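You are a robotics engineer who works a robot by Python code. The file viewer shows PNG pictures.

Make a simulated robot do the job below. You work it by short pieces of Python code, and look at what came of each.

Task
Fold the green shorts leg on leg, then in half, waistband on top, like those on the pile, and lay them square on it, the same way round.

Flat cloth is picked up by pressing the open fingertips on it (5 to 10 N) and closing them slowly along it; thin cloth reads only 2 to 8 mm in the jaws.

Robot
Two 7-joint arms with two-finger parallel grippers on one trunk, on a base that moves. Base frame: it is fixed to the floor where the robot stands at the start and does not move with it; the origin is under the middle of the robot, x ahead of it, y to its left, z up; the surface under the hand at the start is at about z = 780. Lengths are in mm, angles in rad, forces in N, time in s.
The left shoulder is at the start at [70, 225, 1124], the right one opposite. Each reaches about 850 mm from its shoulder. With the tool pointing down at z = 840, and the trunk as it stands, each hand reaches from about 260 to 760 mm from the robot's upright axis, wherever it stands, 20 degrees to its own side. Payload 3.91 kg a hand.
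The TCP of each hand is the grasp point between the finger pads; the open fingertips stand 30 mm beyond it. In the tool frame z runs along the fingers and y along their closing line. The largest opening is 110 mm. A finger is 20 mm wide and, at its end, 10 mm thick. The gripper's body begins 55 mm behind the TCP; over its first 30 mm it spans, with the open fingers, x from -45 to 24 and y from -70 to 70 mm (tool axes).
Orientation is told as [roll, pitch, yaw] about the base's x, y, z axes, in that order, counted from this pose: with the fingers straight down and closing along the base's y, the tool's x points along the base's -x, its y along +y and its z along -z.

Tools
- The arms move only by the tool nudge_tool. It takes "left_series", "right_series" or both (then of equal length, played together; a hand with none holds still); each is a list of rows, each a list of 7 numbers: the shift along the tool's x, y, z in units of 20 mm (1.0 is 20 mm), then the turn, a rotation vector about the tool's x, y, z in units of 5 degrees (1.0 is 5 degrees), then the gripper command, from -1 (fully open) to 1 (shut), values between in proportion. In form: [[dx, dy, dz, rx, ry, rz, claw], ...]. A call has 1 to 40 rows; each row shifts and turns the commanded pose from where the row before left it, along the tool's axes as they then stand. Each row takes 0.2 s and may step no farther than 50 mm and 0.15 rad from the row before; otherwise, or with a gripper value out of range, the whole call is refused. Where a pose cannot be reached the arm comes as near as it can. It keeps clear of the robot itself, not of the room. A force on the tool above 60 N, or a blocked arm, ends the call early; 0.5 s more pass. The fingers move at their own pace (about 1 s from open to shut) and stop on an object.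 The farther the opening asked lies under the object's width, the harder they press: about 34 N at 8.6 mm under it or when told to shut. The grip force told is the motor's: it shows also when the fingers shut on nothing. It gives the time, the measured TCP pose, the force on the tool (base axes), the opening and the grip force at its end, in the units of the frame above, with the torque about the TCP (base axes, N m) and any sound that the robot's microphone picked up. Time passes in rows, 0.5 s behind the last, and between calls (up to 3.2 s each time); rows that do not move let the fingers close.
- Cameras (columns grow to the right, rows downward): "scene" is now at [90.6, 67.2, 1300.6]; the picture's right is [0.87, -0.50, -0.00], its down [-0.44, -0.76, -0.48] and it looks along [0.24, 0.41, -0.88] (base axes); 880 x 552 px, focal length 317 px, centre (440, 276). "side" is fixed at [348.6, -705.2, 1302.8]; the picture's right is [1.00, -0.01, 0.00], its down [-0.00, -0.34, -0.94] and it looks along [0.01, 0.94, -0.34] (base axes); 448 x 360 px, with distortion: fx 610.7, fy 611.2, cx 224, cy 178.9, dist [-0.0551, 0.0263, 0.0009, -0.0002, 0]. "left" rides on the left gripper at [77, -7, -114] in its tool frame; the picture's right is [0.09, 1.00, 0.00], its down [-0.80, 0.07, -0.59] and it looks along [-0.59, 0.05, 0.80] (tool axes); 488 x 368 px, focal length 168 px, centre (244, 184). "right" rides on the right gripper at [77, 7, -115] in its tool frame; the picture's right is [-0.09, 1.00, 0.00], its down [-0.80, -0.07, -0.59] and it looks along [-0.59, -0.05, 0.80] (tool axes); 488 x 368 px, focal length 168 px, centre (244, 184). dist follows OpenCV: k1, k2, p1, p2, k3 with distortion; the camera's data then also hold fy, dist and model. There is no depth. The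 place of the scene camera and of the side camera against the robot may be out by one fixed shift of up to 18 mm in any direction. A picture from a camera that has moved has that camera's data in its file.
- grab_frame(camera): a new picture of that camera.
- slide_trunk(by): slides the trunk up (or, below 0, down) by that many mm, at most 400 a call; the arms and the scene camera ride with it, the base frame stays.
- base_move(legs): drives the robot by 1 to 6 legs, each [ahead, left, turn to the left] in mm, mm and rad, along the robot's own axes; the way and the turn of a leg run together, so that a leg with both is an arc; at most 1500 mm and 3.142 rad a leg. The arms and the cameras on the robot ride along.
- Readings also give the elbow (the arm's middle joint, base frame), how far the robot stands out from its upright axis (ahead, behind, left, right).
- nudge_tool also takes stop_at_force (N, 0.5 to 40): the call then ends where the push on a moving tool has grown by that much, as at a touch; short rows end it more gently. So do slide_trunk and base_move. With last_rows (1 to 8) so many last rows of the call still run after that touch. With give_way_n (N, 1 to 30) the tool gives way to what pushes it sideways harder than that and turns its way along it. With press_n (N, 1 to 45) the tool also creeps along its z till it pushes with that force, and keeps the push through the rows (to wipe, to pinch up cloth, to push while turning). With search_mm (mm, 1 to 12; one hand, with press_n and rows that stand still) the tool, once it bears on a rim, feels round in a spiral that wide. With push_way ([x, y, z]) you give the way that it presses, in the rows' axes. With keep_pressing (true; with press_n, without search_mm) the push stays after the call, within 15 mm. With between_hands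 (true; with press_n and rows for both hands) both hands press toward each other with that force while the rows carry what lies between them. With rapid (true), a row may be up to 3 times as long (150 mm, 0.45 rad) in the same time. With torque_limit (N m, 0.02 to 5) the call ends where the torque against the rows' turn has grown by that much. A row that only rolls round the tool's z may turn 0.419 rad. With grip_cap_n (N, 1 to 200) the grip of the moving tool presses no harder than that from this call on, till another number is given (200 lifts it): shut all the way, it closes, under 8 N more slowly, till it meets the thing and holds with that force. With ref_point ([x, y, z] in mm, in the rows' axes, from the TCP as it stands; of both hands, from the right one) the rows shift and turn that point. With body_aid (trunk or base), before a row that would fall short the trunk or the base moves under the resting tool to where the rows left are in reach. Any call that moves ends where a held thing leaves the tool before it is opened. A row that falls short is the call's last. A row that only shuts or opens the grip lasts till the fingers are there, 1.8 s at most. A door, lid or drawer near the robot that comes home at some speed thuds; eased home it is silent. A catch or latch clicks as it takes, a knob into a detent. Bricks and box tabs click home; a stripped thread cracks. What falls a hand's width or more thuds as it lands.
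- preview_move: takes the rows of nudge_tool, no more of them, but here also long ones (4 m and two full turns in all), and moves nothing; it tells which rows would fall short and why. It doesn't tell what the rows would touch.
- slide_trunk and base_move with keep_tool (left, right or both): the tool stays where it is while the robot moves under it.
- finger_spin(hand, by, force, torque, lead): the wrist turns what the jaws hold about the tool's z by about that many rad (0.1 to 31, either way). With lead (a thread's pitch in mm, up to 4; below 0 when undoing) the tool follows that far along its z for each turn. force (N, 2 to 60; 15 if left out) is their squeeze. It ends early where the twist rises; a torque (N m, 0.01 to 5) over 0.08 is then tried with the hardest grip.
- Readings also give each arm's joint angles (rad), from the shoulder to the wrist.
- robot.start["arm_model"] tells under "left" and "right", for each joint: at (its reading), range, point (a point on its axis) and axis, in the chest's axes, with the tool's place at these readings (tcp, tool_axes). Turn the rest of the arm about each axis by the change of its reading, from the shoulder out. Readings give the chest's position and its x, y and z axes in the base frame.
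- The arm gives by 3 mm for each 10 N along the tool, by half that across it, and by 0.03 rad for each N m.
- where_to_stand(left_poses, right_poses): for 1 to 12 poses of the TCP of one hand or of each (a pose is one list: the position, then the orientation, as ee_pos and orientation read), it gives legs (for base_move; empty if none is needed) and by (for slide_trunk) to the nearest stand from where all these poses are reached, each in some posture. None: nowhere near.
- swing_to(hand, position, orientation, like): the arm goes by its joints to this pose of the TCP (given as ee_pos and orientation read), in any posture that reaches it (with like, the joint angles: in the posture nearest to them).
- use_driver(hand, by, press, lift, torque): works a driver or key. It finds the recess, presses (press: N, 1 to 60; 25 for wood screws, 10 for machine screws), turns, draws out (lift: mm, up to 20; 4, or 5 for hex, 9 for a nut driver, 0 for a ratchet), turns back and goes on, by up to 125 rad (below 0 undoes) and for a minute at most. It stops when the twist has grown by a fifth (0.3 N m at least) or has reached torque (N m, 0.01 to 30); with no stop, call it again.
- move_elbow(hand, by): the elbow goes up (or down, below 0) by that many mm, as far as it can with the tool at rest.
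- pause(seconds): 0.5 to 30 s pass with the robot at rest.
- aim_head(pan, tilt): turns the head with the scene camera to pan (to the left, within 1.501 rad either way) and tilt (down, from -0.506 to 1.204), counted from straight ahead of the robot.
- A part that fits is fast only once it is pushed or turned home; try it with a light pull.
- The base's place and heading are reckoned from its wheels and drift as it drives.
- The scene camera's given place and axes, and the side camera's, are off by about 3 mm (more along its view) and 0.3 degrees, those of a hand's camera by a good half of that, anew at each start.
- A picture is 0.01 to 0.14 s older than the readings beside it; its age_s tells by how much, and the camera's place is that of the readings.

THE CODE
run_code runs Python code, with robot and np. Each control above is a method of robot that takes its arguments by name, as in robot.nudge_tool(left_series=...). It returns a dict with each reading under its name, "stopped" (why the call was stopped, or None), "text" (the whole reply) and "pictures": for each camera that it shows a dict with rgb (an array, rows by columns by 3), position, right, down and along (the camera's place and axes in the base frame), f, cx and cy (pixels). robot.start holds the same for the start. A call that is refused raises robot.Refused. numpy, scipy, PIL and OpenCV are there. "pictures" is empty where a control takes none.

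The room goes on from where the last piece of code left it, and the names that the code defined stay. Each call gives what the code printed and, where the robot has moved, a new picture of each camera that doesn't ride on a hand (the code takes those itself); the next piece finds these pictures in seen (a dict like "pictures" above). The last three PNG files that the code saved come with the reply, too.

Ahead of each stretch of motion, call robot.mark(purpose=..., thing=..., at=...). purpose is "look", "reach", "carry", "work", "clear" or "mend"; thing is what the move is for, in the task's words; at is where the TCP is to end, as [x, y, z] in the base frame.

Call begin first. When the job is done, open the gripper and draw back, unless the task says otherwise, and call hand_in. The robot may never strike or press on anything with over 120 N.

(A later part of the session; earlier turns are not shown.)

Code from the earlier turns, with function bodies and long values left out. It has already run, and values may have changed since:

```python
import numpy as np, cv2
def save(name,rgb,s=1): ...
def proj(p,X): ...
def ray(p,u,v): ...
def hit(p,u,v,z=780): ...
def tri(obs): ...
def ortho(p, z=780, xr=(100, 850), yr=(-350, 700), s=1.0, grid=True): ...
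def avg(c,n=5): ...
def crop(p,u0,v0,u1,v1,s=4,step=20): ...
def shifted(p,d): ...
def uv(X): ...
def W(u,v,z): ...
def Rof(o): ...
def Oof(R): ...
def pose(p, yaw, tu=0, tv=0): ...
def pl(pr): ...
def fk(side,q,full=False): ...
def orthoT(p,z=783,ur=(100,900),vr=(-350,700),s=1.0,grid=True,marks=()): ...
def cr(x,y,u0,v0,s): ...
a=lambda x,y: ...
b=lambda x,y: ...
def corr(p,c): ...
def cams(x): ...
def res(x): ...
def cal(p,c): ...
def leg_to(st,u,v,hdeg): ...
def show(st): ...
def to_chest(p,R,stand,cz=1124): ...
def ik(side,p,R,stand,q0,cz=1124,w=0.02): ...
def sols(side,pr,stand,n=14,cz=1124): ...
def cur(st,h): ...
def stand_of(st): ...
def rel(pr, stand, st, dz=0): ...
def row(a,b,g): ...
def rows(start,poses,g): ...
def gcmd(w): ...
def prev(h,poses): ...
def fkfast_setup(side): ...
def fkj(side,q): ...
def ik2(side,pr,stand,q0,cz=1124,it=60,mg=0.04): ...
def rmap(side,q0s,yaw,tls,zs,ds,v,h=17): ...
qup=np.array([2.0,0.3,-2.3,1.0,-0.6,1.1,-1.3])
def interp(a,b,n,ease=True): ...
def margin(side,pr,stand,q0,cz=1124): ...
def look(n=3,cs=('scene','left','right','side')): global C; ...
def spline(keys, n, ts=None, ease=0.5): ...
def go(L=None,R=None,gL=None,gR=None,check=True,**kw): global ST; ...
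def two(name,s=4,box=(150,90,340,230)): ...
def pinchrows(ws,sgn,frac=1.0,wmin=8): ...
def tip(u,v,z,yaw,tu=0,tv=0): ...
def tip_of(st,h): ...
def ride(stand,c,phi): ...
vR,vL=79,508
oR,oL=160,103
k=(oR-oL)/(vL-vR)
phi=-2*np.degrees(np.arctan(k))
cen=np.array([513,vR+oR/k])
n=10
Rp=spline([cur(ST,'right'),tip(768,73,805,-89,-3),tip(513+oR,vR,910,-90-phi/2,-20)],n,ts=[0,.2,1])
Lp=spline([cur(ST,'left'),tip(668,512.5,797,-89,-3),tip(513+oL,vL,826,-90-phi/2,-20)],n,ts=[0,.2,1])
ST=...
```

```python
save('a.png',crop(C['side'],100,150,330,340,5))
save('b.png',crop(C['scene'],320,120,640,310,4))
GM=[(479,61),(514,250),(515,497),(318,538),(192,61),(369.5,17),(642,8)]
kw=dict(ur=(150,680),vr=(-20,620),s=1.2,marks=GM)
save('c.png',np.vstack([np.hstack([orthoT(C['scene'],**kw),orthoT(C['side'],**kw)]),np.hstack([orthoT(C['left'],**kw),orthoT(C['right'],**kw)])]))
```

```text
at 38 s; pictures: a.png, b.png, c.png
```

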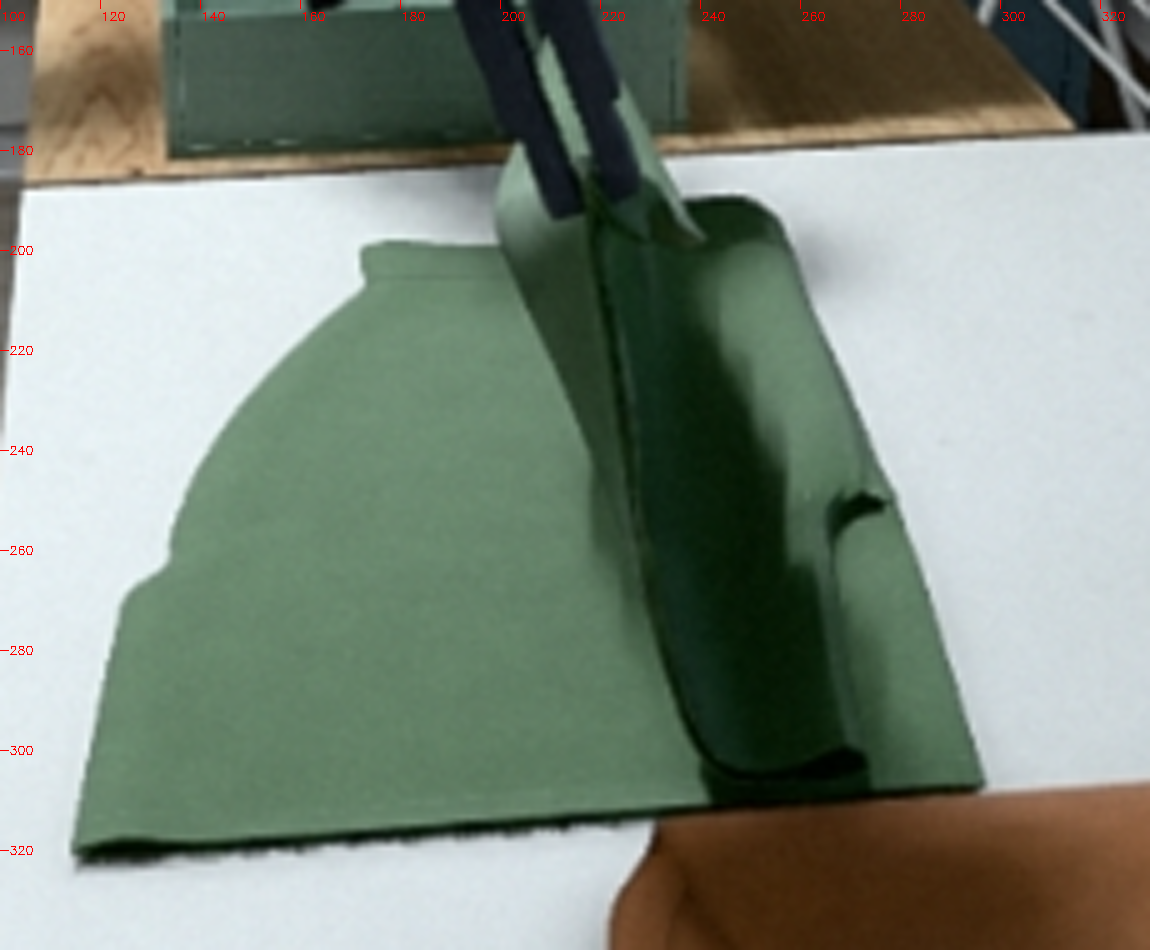

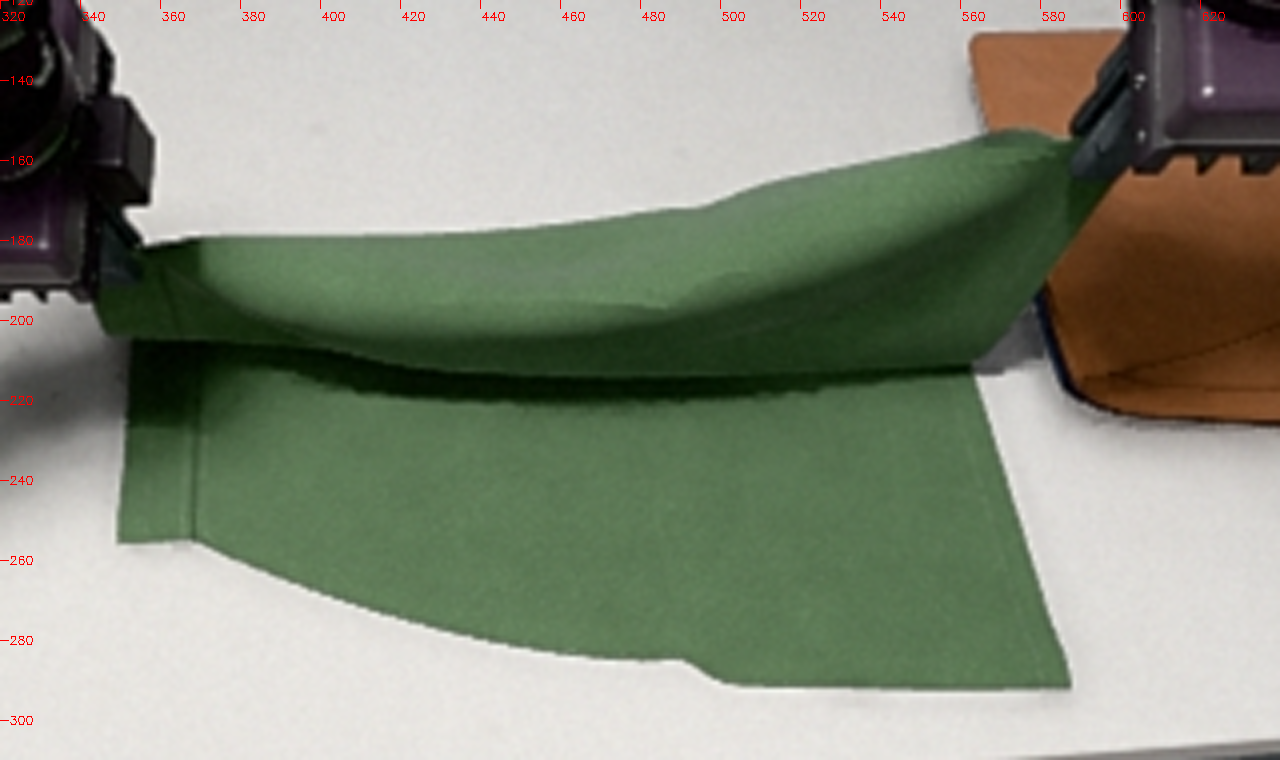

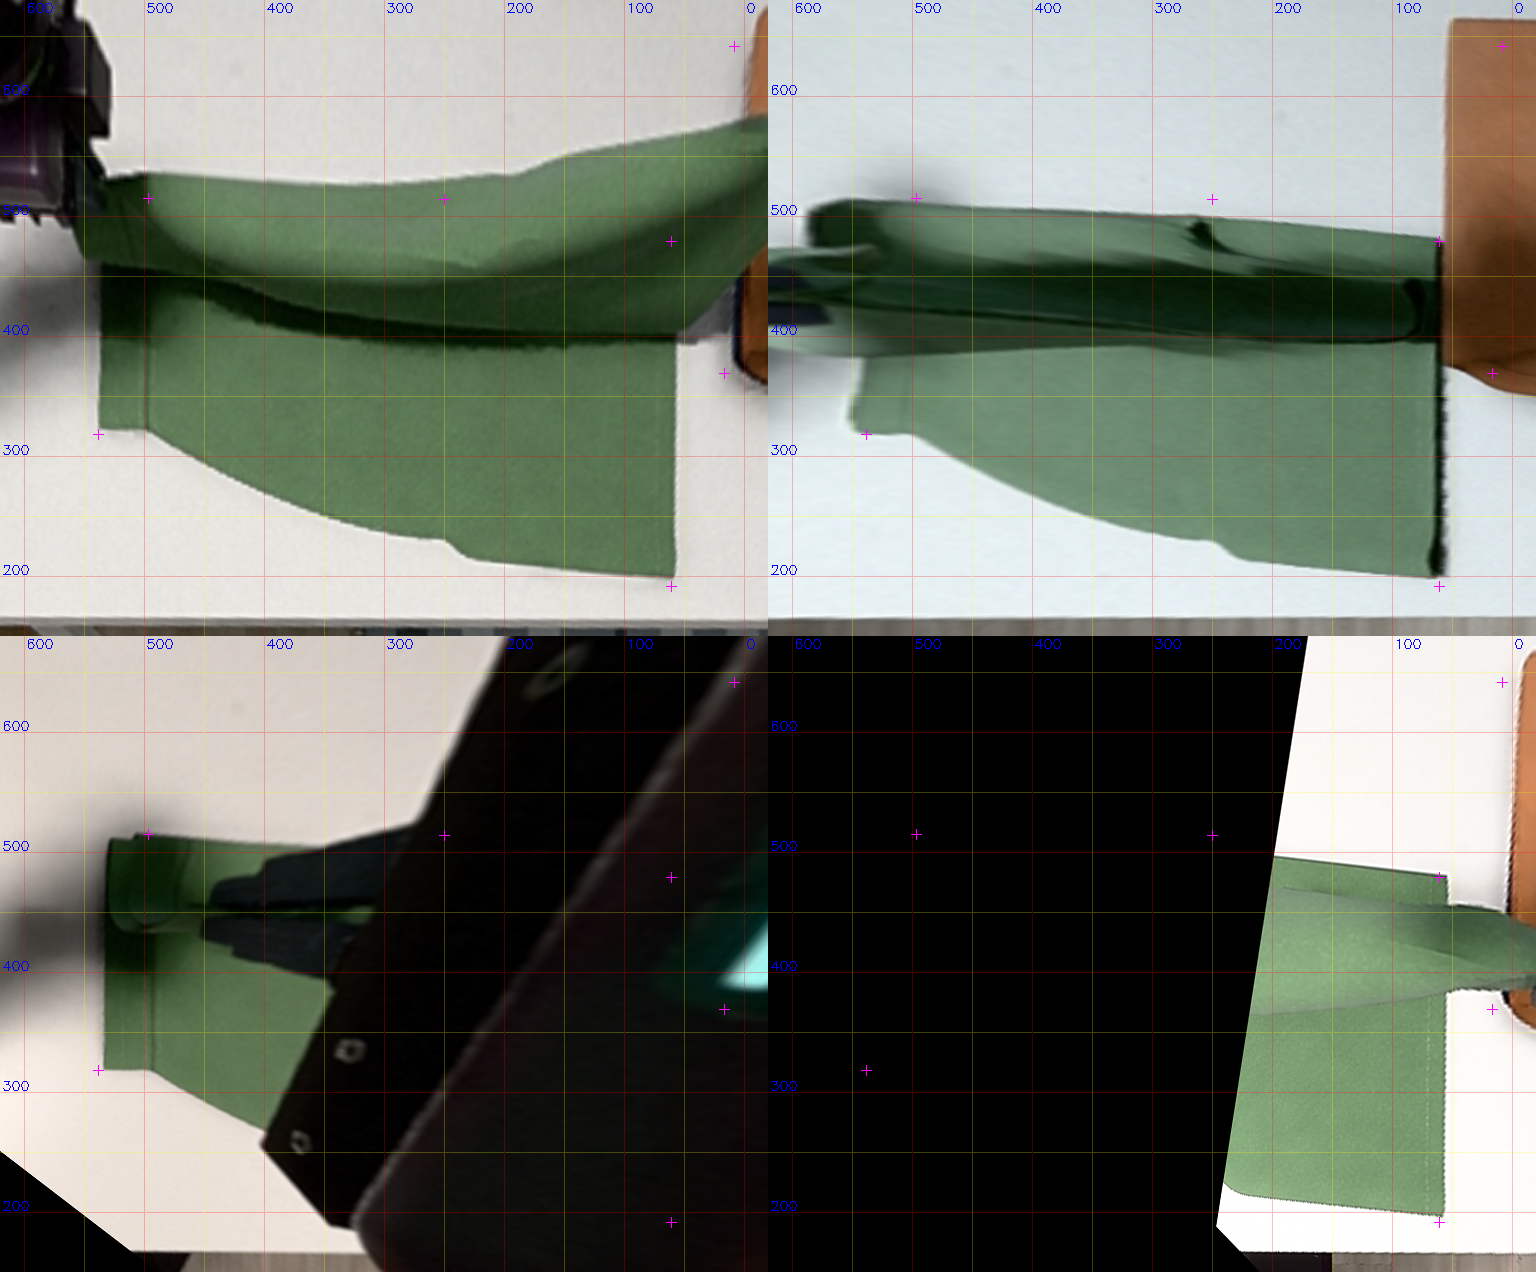

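```python
n=7
Rp=spline([cur(ST,'right'),tip(400,77,1015,-93,-20),tip(468,73,1026,-90,-20)],n,ts=[0,.45,1])
Lp=spline([cur(ST,'left'),tip(435,509,908,-93,-20),tip(468,507,918,-90,-20)],n,ts=[0,.45,1])
robot.mark(purpose="mend",thing="green shorts, upper leg trailed 35 mm",at=[float(a) for a in Rp[-1][0]])
go(Lp,Rp,1,1);print(tip_of(ST,'left'),tip_of(ST,'right'))
look()
save('a.png',crop(C['side'],100,130,330,340,5))
```

```text
t 40.5 stopped None base [-156.3  372.7] 1.4 chest z 1198.3
left [455.3 508.3 948.9] ori [ 20.   0. -82.] F [ 0.6 -1.3 -0.5] w 4.1 g 34.1 q [1.88, 0.424, -2.037, 1.463, -1.079, 0.012, 1.031] el [ 173.3  713.7 1275. ]
right [ 455.3   74.1 1057.5] ori [ 20.    0.1 -81.9] F [ 0.2 -0.   1. ] w 6.6 g 5.4 q [2.161, 0.833, -2.101, 1.503, -1.23, 0.176, -2.463] el [ 102.1  -55.9 1309. ]
[465.5 508.3 920.7] [ 465.5   74.2 1029.3]
at 42 s; pictures: scene, side, a.png
```

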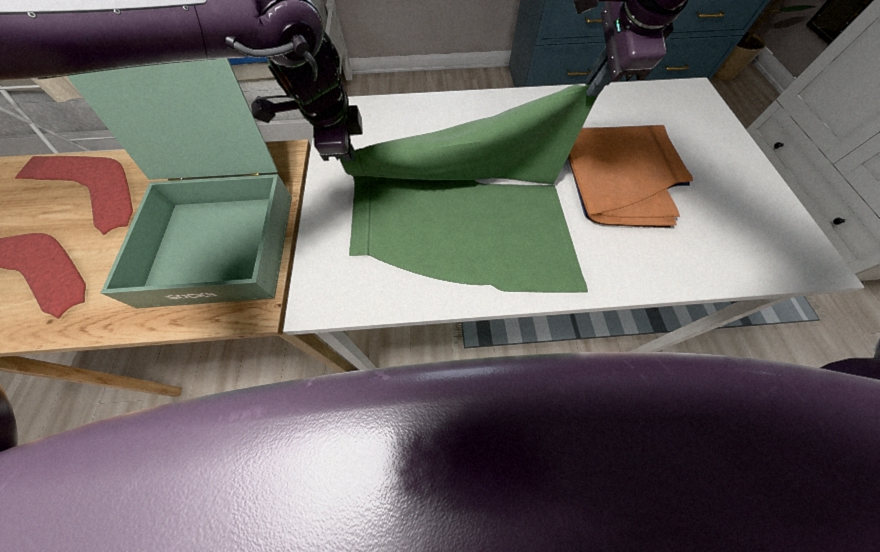

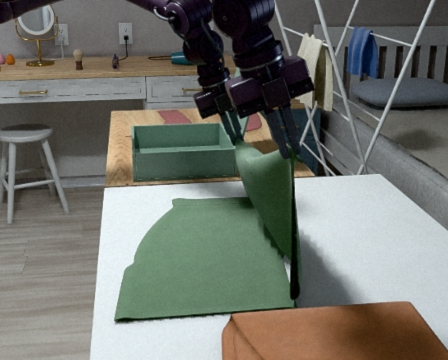

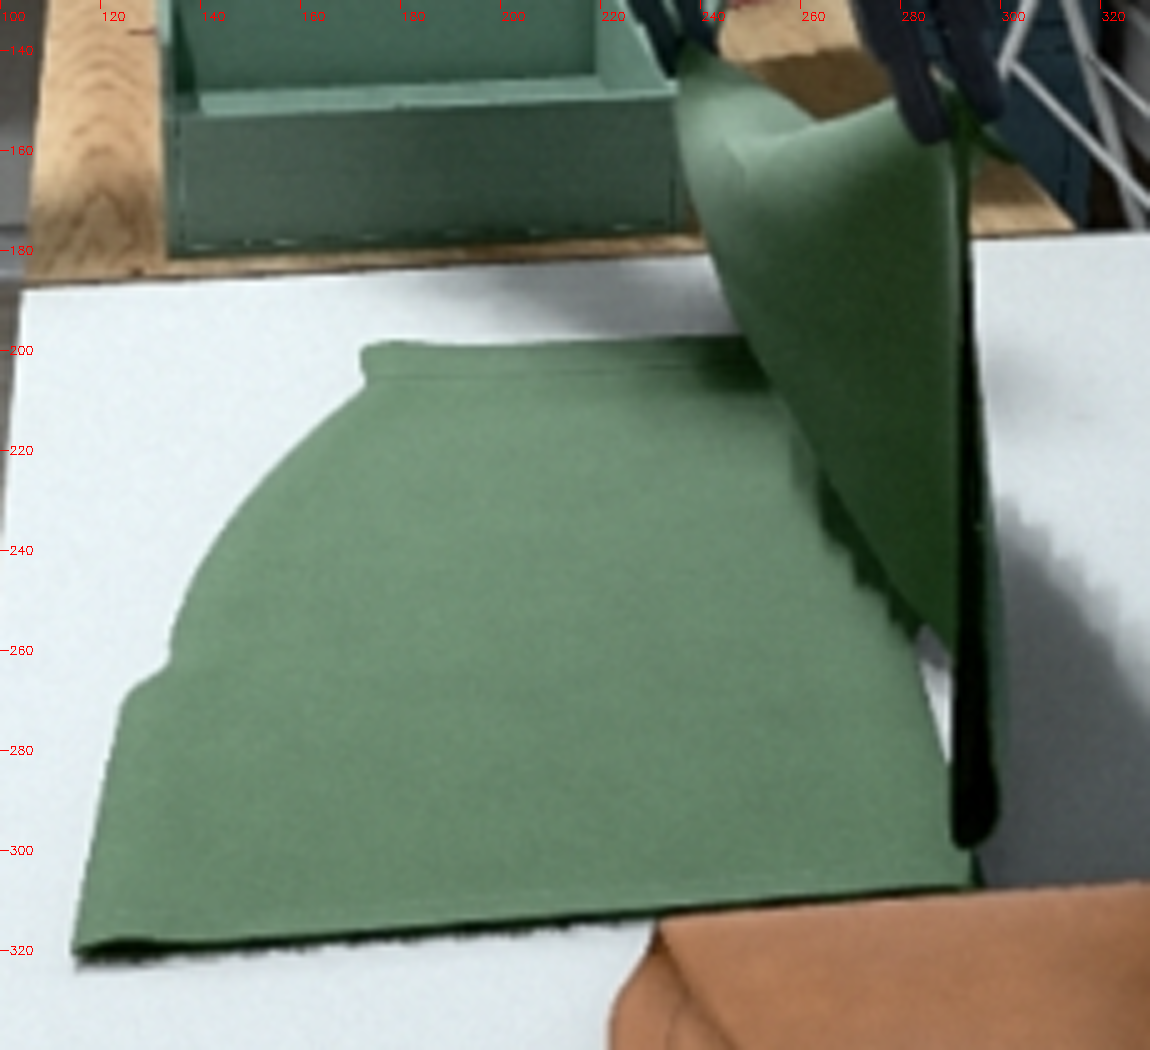

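```python
n=16;ts=[0,.08,.28,.52,.82,1]
Rp=spline([cur(ST,'right'),tip(456,74,1009,-90,-21),tip(415,74,966,-90,-24),tip(365,73,916,-90,-28),tip(296,73,848,-90,-34),tip(254,73,801,-90,-36)],n,ts=ts)
Lp=spline([cur(ST,'left'),tip(461,508,911,-90,-22),tip(444,509,891,-90,-29),tip(421,511,866,-90,-37),tip(388,513,829,-90,-46),tip(365,514,803,-90,-50)],n,ts=ts)
robot.mark(purpose="work",thing="green shorts, fold leg on leg",at=[float(a) for a in Rp[-1][0]])
go(Lp,Rp,1,1);print(tip_of(ST,'left'),tip_of(ST,'right'))
look()
save('a.png',crop(C['side'],80,150,330,340,5));save('b.png',crop(C['scene'],320,150,640,320,4));two('h.png',2,(50,20,450,260))
```

```text
t 46.1 stopped None base [-156.3  372.7] 1.4 chest z 1197.6
left [341.9 513.9 821.5] ori [ 50.   -0.3 -81.9] F [ 1.6 -3.1  2.9] w 4.1 g 34.4 q [1.581, 0.648, -2.314, 1.995, -0.321, -1.051, 0.855] el [ 150.6  774.5 1187. ]
right [236.4  72.7 824.7] ori [ 35.8  -0.2 -82.1] F [ 1.  -0.6  2.5] w 6.5 g 4.6 q [1.667, 1.587, -2.409, 2.299, -0.267, -0.717, -2.962] el [ -69.9 -149.6 1184. ]
[364.9 513.9 802.2] [254.   72.6 800.4]
at 47 s; pictures: scene, side, a.png, b.png, h.png
```

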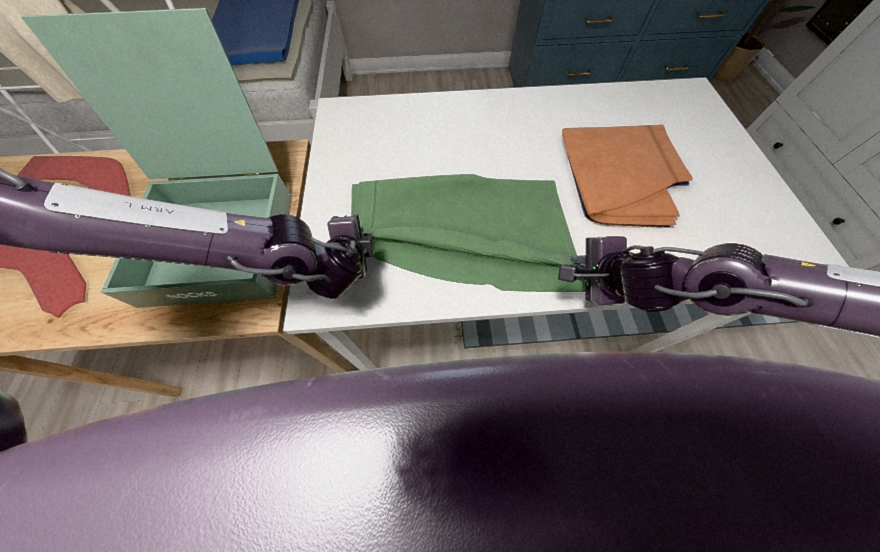

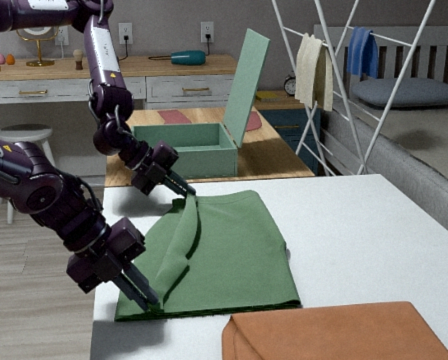

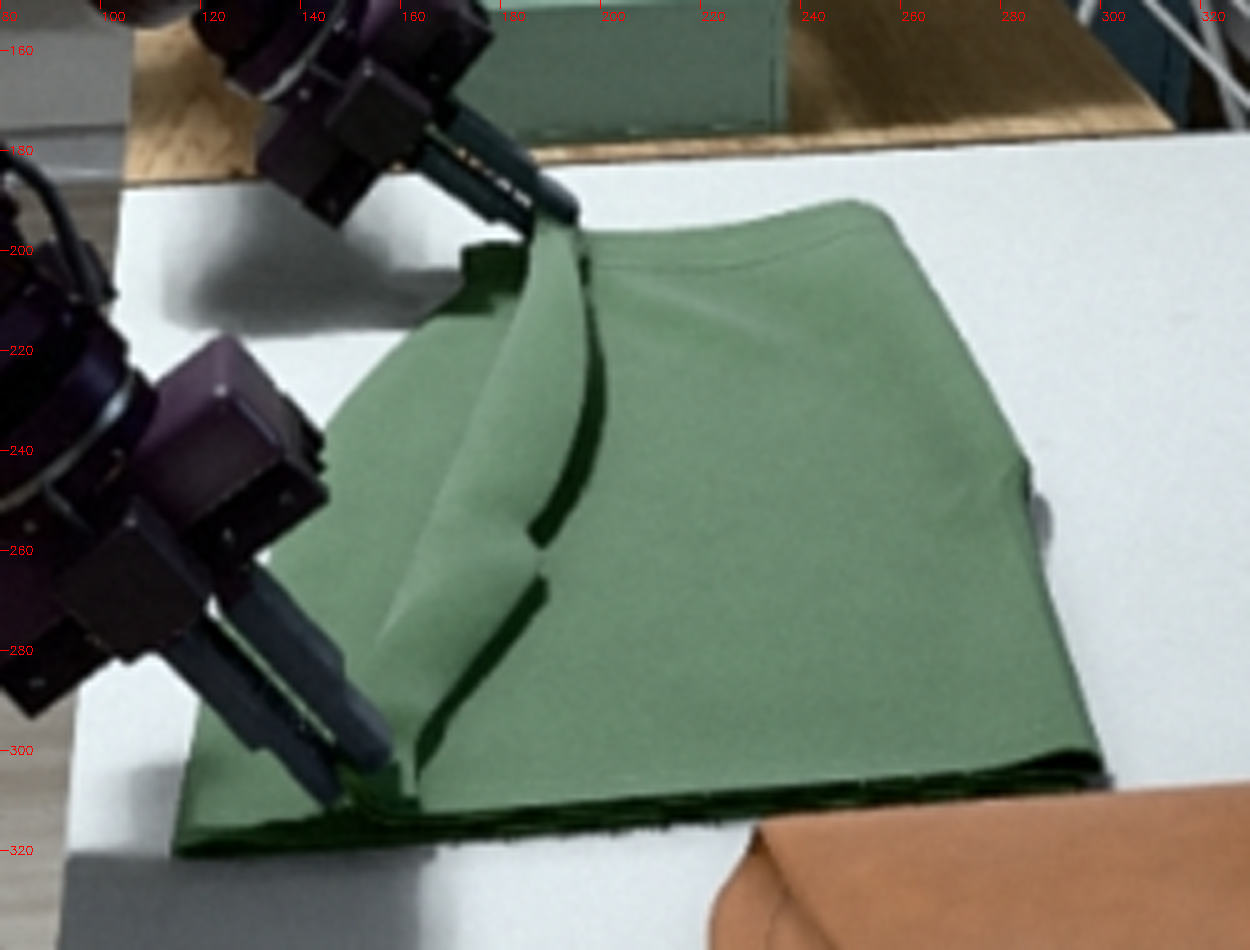

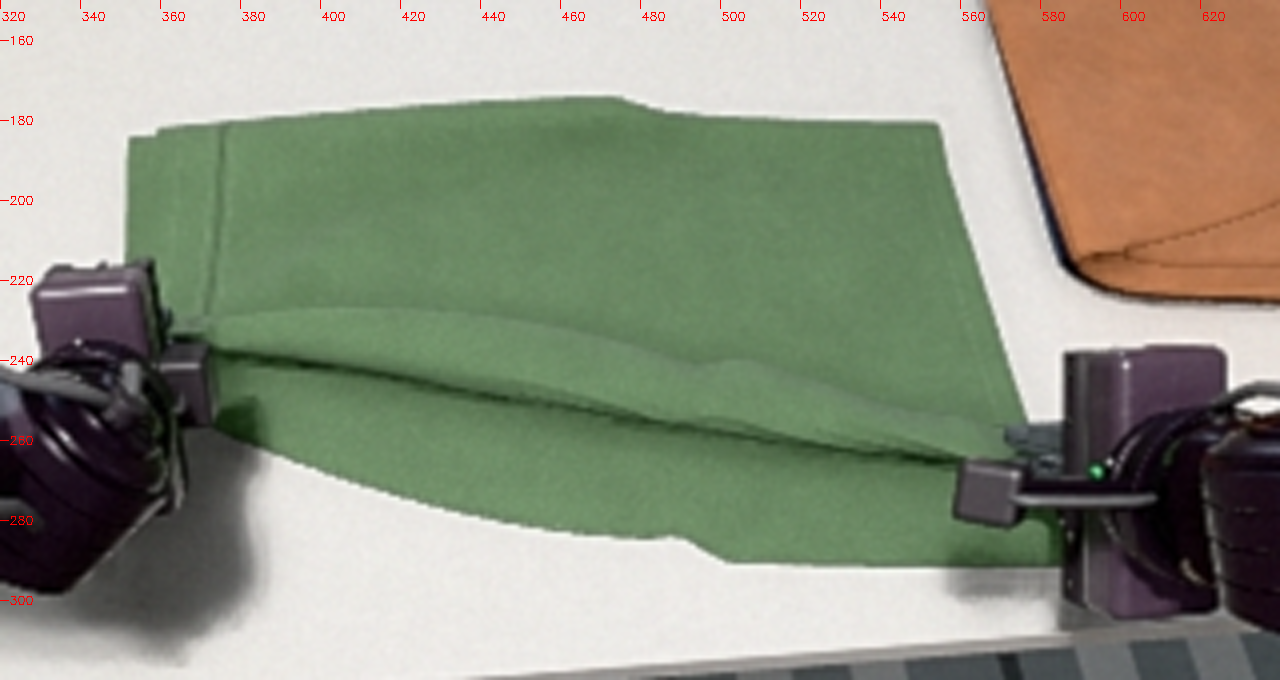

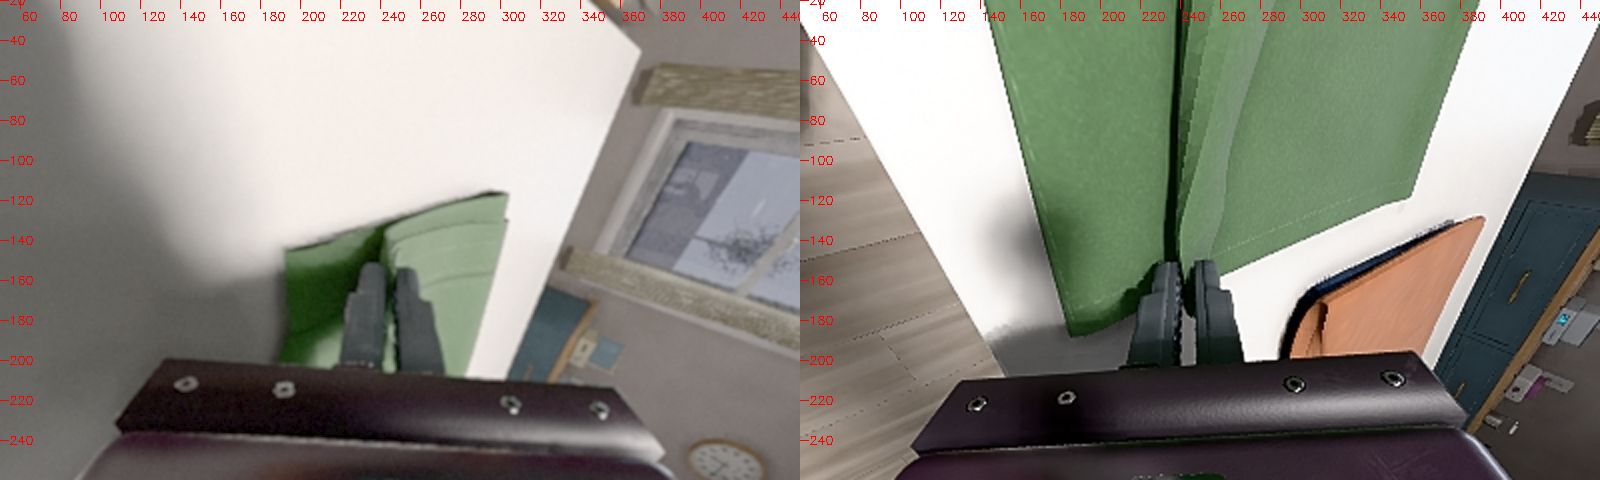

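```python
def sh(pr,dy=0,du=0,dv=0,dz=0):return pr[0]+dy*pr[1][:,1]+W(du,dv,dz),pr[1]
l0=cur(ST,'left');r0=cur(ST,'right')
ws=[16,26,34,34,34,34,34,34,34,34]
dy=[(w-6)/2 for w in ws];du=[0,0,-2,-9,-20,-33,-46,-57,-65,-68];dz=[0,0,0,0,0,1,4,12,24,34]
Lp=[sh(l0,a,b,0,c+1) for a,b,c in zip(dy,du,dz)];Rp=[sh(r0,a,b,0,c) for a,b,c in zip(dy,du,dz)]
robot.mark(purpose="clear",thing="green shorts, upper leg",at=[float(a) for a in Rp[-1][0]])
ok=go(Lp,Rp,[gcmd(w) for w in ws],[gcmd(w) for w in ws])
if ok:
    look()
    save('a.png',crop(C['side'],80,150,330,340,5));save('b.png',crop(C['scene'],320,150,640,320,4));two('h.png',2,(50,20,450,260))
```

```text
t 53.0 stopped None base [-156.4  372.8] 1.4 chest z 1198.0
left [284.8 513.7 866.4] ori [ 49.9  -0.2 -81.8] F [-0.9  0.   3.3] w 34.0 g 0.0 q [1.524, 0.81, -2.135, 2.244, -0.574, -1.197, 0.923] el [ 119.4  810.3 1177. ]
right [180.6  73.2 865.6] ori [ 35.9   0.1 -82. ] F [ 0.5 -0.9  2.4] w 33.5 g 0.0 q [-0.789, 2.557, -0.48, 2.515, 0.532, -0.742, -2.569] el [ 104.4  -18.9 1358. ]
at 53 s; pictures: scene, side, a.png, b.png, h.png
```

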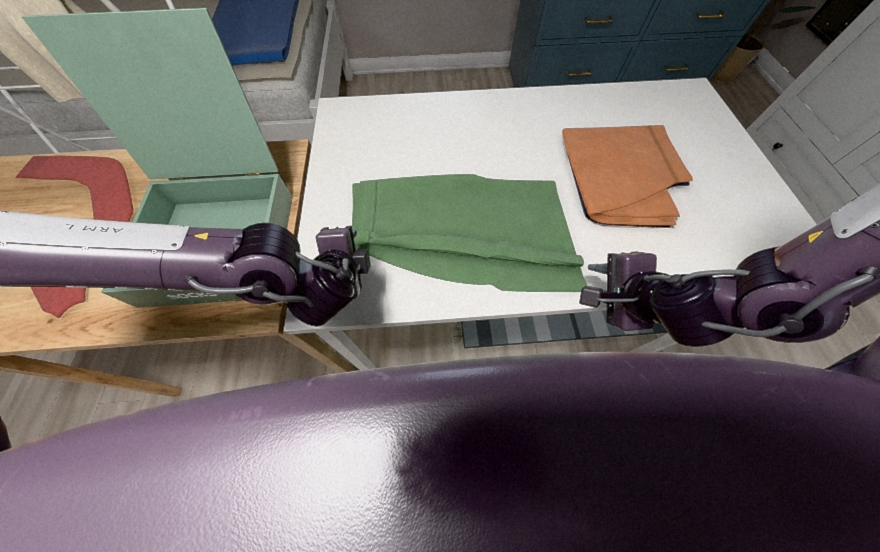

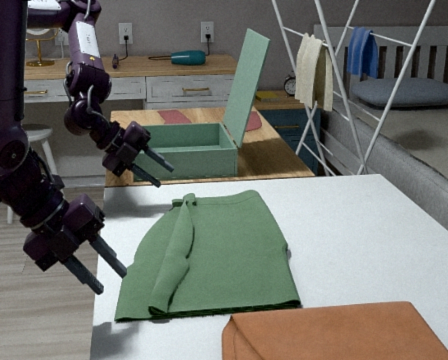

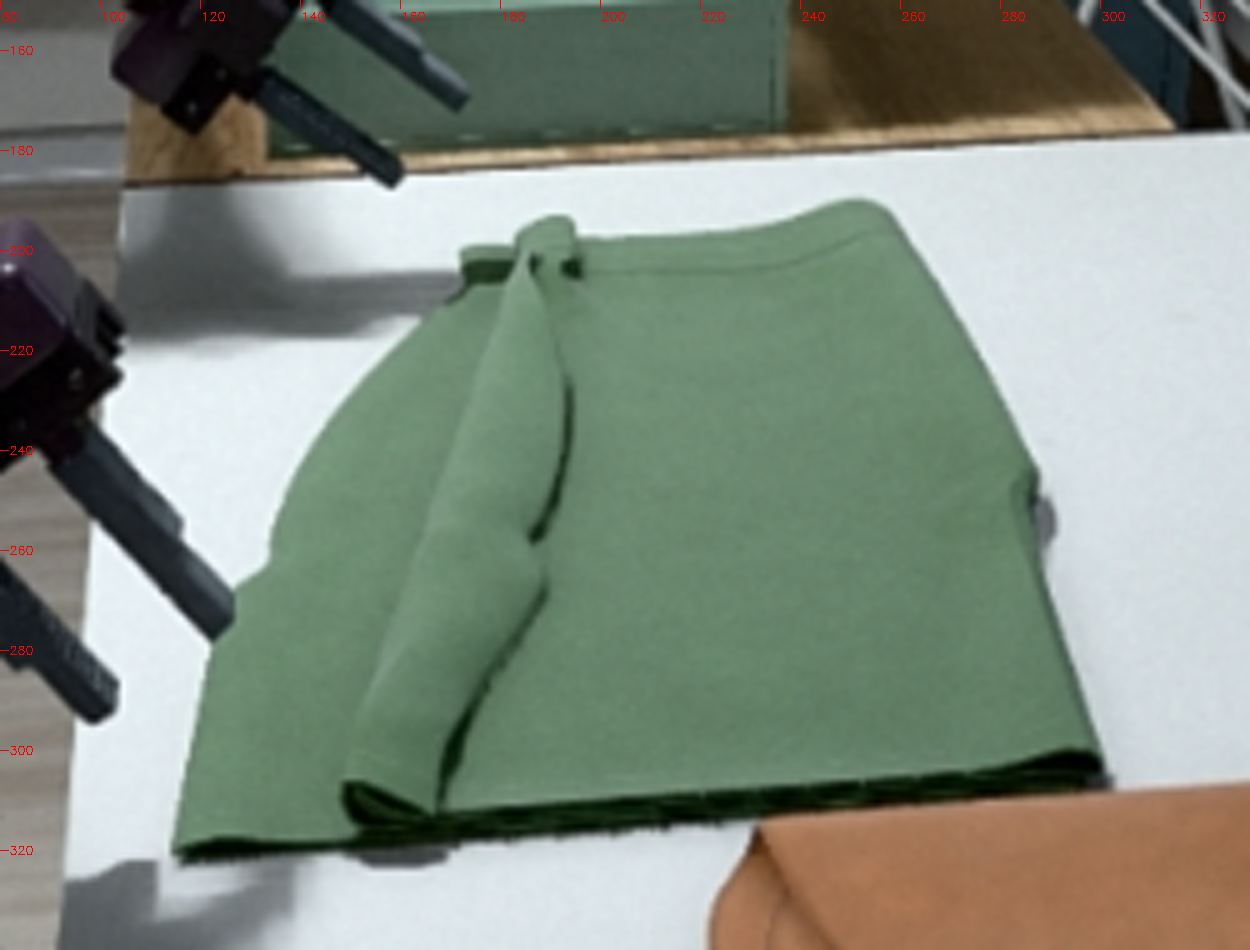

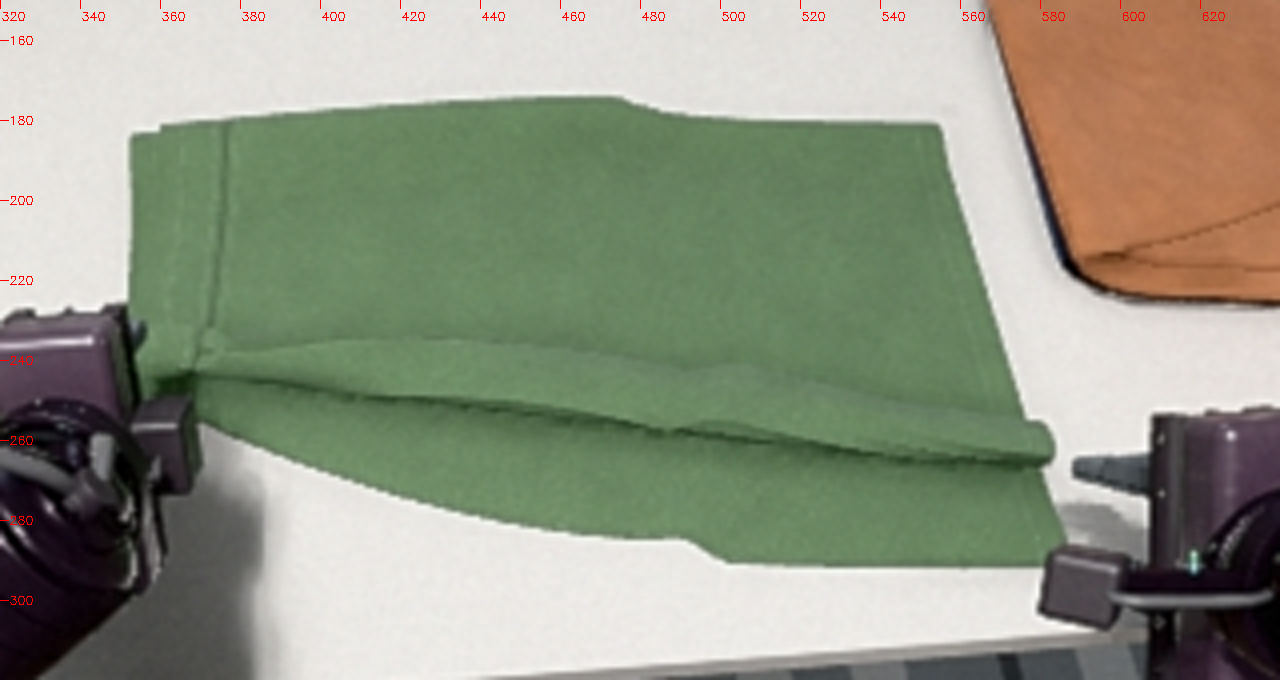

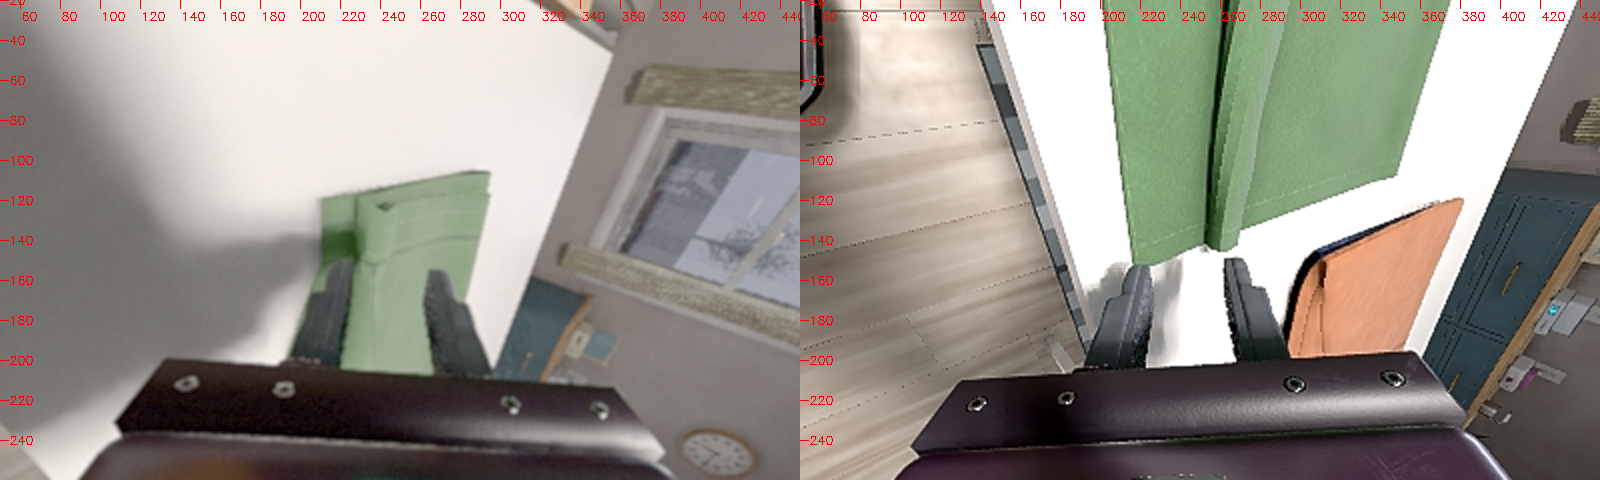

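```python
def enh(im,lo=40,hi=190):
    g=im.astype(float);return np.clip((g-lo)/(hi-lo)*255,0,255).astype(np.uint8)
look(8)
kw=dict(z=792,ur=(170,540),vr=(20,570),s=2.2)
save('a.png',enh(orthoT(C['scene'],**kw),30,170));save('b.png',enh(orthoT(C['side'],**kw),10,190))
print('notch',[np.round(uv(t),1) if i==0 else t for i,t in enumerate(tri([(C['side'],80+545/5,150+548/5),(C['scene'],320+690/4,150+371/4)]))])
print('hem flap corner',[np.round(uv(t),1) if i==0 else t for i,t in enumerate(tri([(C['side'],80+438/5,150+815/5),(C['right'],50+(1238-800)/2,20+228/2)]))])
```

```text
notch [array([326.8, 232.6, 789.8]), [array([-0.6,  0.4]), array([-0.1, -0.5])]]
hem flap corner [array([278.9,  62.4, 790.5]), [array([ 0., -0.]), array([-0.,  0.])]]
at 53 s; pictures: a.png, b.png
```

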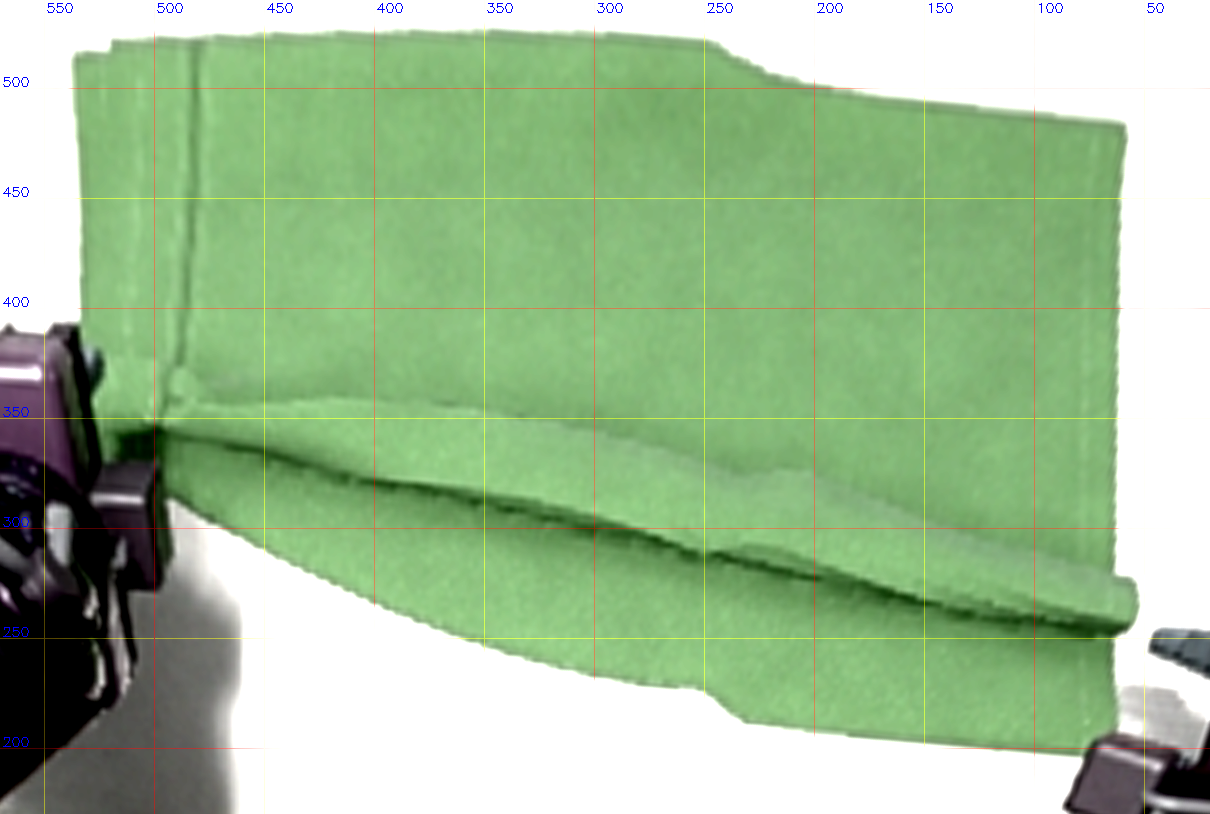

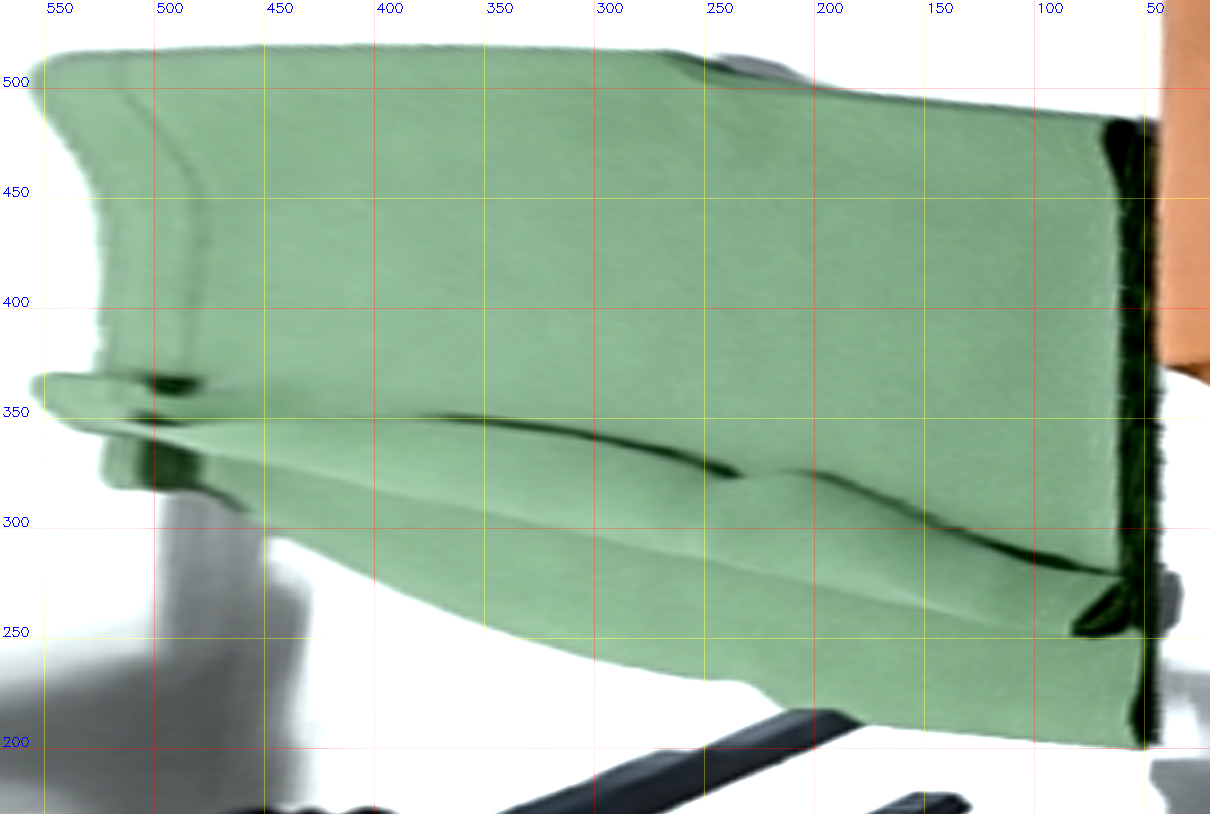

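```python
n=14
Rp=spline([cur(ST,'right'),tip(290,150,850,-150,-14),tip(341,186,815,-194),tip(341,186,797,-194)],n,ts=[0,.45,.85,1])
Lp=spline([cur(ST,'left'),tip(355,470,855,-45,-20),tip(392,440,817,-8),tip(392,440,797,-8)],n,ts=[0,.45,.85,1])
Rs=[tip(341,186,789,-194),tip(290,193,789,-194),tip(238,200,789,-194),tip(215,203,815,-194)]
Ls=[tip(392,440,789,-8),tip(355,444,789,-8),tip(318,448,789,-8),tip(295,450,815,-8)]
print(prev('right',Rp+Rs));print(prev('left',Lp+Ls))
```

```text
right hand would fall short: row 10, 11, 12, 13, 14, 15, 16, 17 (row 10: joint 1, 2 at its end (1 is at the shoulder); short by 7.0 mm and 0.052 rad; another posture of the arm reaches the last pose; with body_aid the robot looks for a place from which the rows are in reach)
every row is in reach
at 53 s; pictures: scene, side
```

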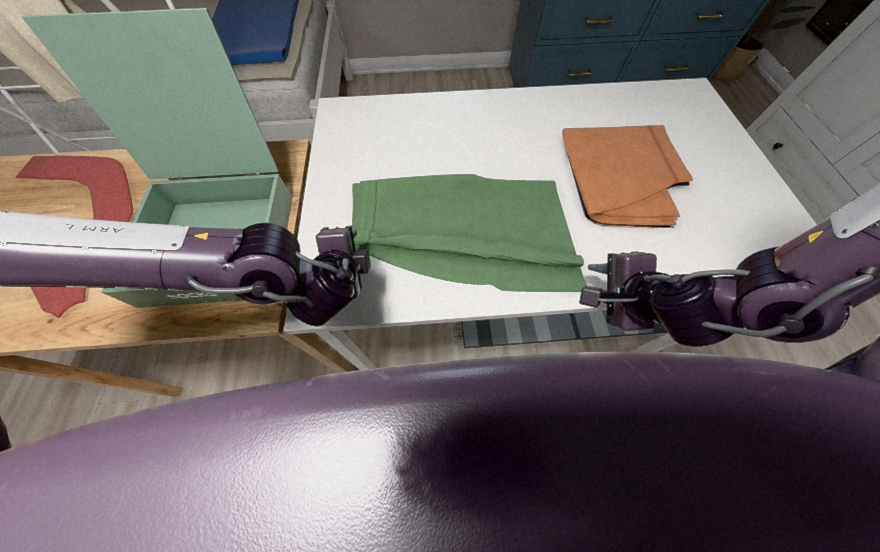

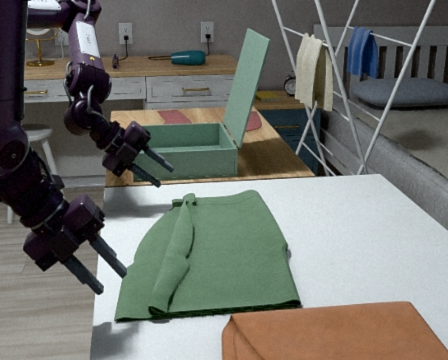

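```python
def mmap(side,q0,yaw,z,xs,ys,cz=1124):
    print(side,'z_rel',z,'rows x',' cols y',list(ys))
    for x in xs:
        s_=''
        for y in ys:
            m=margin(side,pose(W(x,y,z),yaw),(0,0,0),q0,cz)
            s_+=' %4s'%('-' if m<0 else int(m*100))
        print('%5d'%x,s_)
ys=[300,200,100,0,-100,-200,-300,-400];xs=[650,550,450,350,270]
qU=np.array([2.0,0.3,-2.3,1.4,-0.6,1.1,0.]);qD=np.array([0.6,0.2,0,1.4,0,-1.7,0.])
for z in (660,740,900):
    print('UP');mmap('right',qU,-180,z,xs,ys)
for z in (560,660,740):
    print('DOWN');mmap('right',qD,-180,z,xs,ys)
```

```text
UP
right z_rel 660 rows x  cols y [300, 200, 100, 0, -100, -200, -300, -400]
  650     -    -    -    -    -    -    -    -
  550     -    -    -   18   25   25   25   25
  450     -    -    8   25   25   25   25   25
  350     -    -   25   25   25   25   25   25
  270     -    -   18   25   25   25   25   25
UP
right z_rel 740 rows x  cols y [300, 200, 100, 0, -100, -200, -300, -400]
  650     -    -    -    -    -   25   25    -
  550     -    -    -   25   25   25   25   25
  450     -    -   18   25   25   25   25   25
  350     -    -   25   25   25   25   25   25
  270     -    -   18   25   18   13   18   25
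UP
right z_rel 900 rows x  cols y [300, 200, 100, 0, -100, -200, -300, -400]
  650     -    -    -    -   18   18   13    -
  550     -    -    -   25   25   25   18   18
  450     -    -   18   25   25   25   18    8
  350     -    -   25   25   25   18    8    -
  270     -    -   25   25    3    -    -    -
DOWN
right z_rel 560 rows x  cols y [300, 200, 100, 0, -100, -200, -300, -400]
  650     -    -    -    -    -    -    -    -
  550     -    -    -    -   13   25   25   25
  450     -    -    -    8   18   25   25   25
  350     -    -    -   18   25   25   25   25
  270     -    -    3   18   25   25   18   18
DOWN
right z_rel 660 rows x  cols y [300, 200, 100, 0, -100, -200, -300, -400]
  650     -    -    -    -    3   25   25    -
  550     -    -    -    3   18   25   25   25
  450     -    -    -   18   25   25   25   25
  350     -    -    8    8   18   25   25   25
  270     -    -    -    -    8   25   25   25
DOWN
right z_rel 740 rows x  cols y [300, 200, 100, 0, -100, -200, -300, -400]
  650     -    -    -    -   13   25   25   25
  550     -    -    -   13   13   13   13   18
  450     -    -    8    -    3    3    8    8
  350     -    -    -    -    -    3    8    8
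  270     -    -    -    -    -    8   13    8
at 53 s; pictures: none, as the robot has not moved
```

```python
def w_from_chest(st,p):
    return np.array(st['chest position'])+np.array(st['chest axes']).T@p
def simswing(side,q0,q1):
    out=[]
    for t in np.linspace(0,1,9):
        p,R,J,Pn=fkj(side,q0+(q1-q0)*t);out.append(uv(w_from_chest(ST,p+30*R[:,2])).round())
    return np.array(out)
q0=np.array(ST['right_joint angles']);czz=ST['chest position'][2]
for seed in ([2.0,0.6,-2.3,1.6,-0.8,0.5,-0.8],[1.6,0.8,-1.8,1.7,-1.2,0.,-0.8],[2.2,0.3,-2.4,1.6,-0.5,0.8,-0.8]):
    q1,e,_=ik2('right',tip(341,186,860,-194),stand_of(ST),seed,czz,mg=0.2);print(q1.round(2),e)
    print(simswing('right',q0,q1).T)
```

```text
[ 1.97  0.58 -2.3   1.72 -1.04  0.26 -0.22] 0.09954370540138154
[[196. 219. 217. 223. 242. 258. 268. 289. 339.]
 [ 72. -15. -43.  -2.  88. 186. 247. 246. 186.]
 [842. 855. 832. 790. 760. 756. 769. 795. 858.]]
[ 1.78  0.68 -2.01  1.67 -1.25  0.13 -0.32] 0.1323592497876936
[[196. 222. 222. 225. 242. 264. 283. 305. 339.]
 [ 72. -16. -55. -36.  32. 118. 186. 209. 186.]
 [842. 854. 835. 795. 760. 748. 762. 795. 858.]]
[ 2.01  0.55 -2.36  1.72 -0.98  0.29 -0.19] 0.004562264067496337
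[[196. 219. 217. 224. 243. 256. 263. 285. 340.]
 [ 72. -15. -39.   7. 103. 204. 263. 254. 186.]
 [842. 855. 832. 789. 761. 760. 772. 794. 858.]]
at 53 s; pictures: none, as the robot has not moved
```

```python
n=10
Rp=spline([cur(ST,'right'),tip(265,125,915,-135,-15)],n)
Lp=spline([cur(ST,'left'),tip(350,480,868,-50,-22),tip(392,440,860,-8)],n,ts=[0,.5,1])
robot.mark(purpose="mend",thing="green shorts, side strip left folded back",at=[float(a) for a in tip(341,186,789,-194)[0]])
ok=go(Lp,Rp,[gcmd(w) for w in np.linspace(40,108,n)],[gcmd(w) for w in np.linspace(40,105,n)])
if ok:
    pR=tip(335,175,885,-194)
    q1,e,_=ik2('right',pR,stand_of(ST),[2.0,0.6,-2.3,1.6,-0.8,0.5,-0.3],ST['chest position'][2],mg=0.2);print(q1.round(2),e)
    print(simswing('right',np.array(ST['right_joint angles']),q1).T)
```

```text
NOT RUN: right hand would fall short: row 1, 2, 3, 4 (row 1: joint 2, 4 at its end (1 is at the shoulder); short by 8.0 mm and 0.052 rad; another posture of the arm reaches the last pose; with body_aid the robot looks for a place from which the rows are in reach)
at 53 s; pictures: scene, side
```

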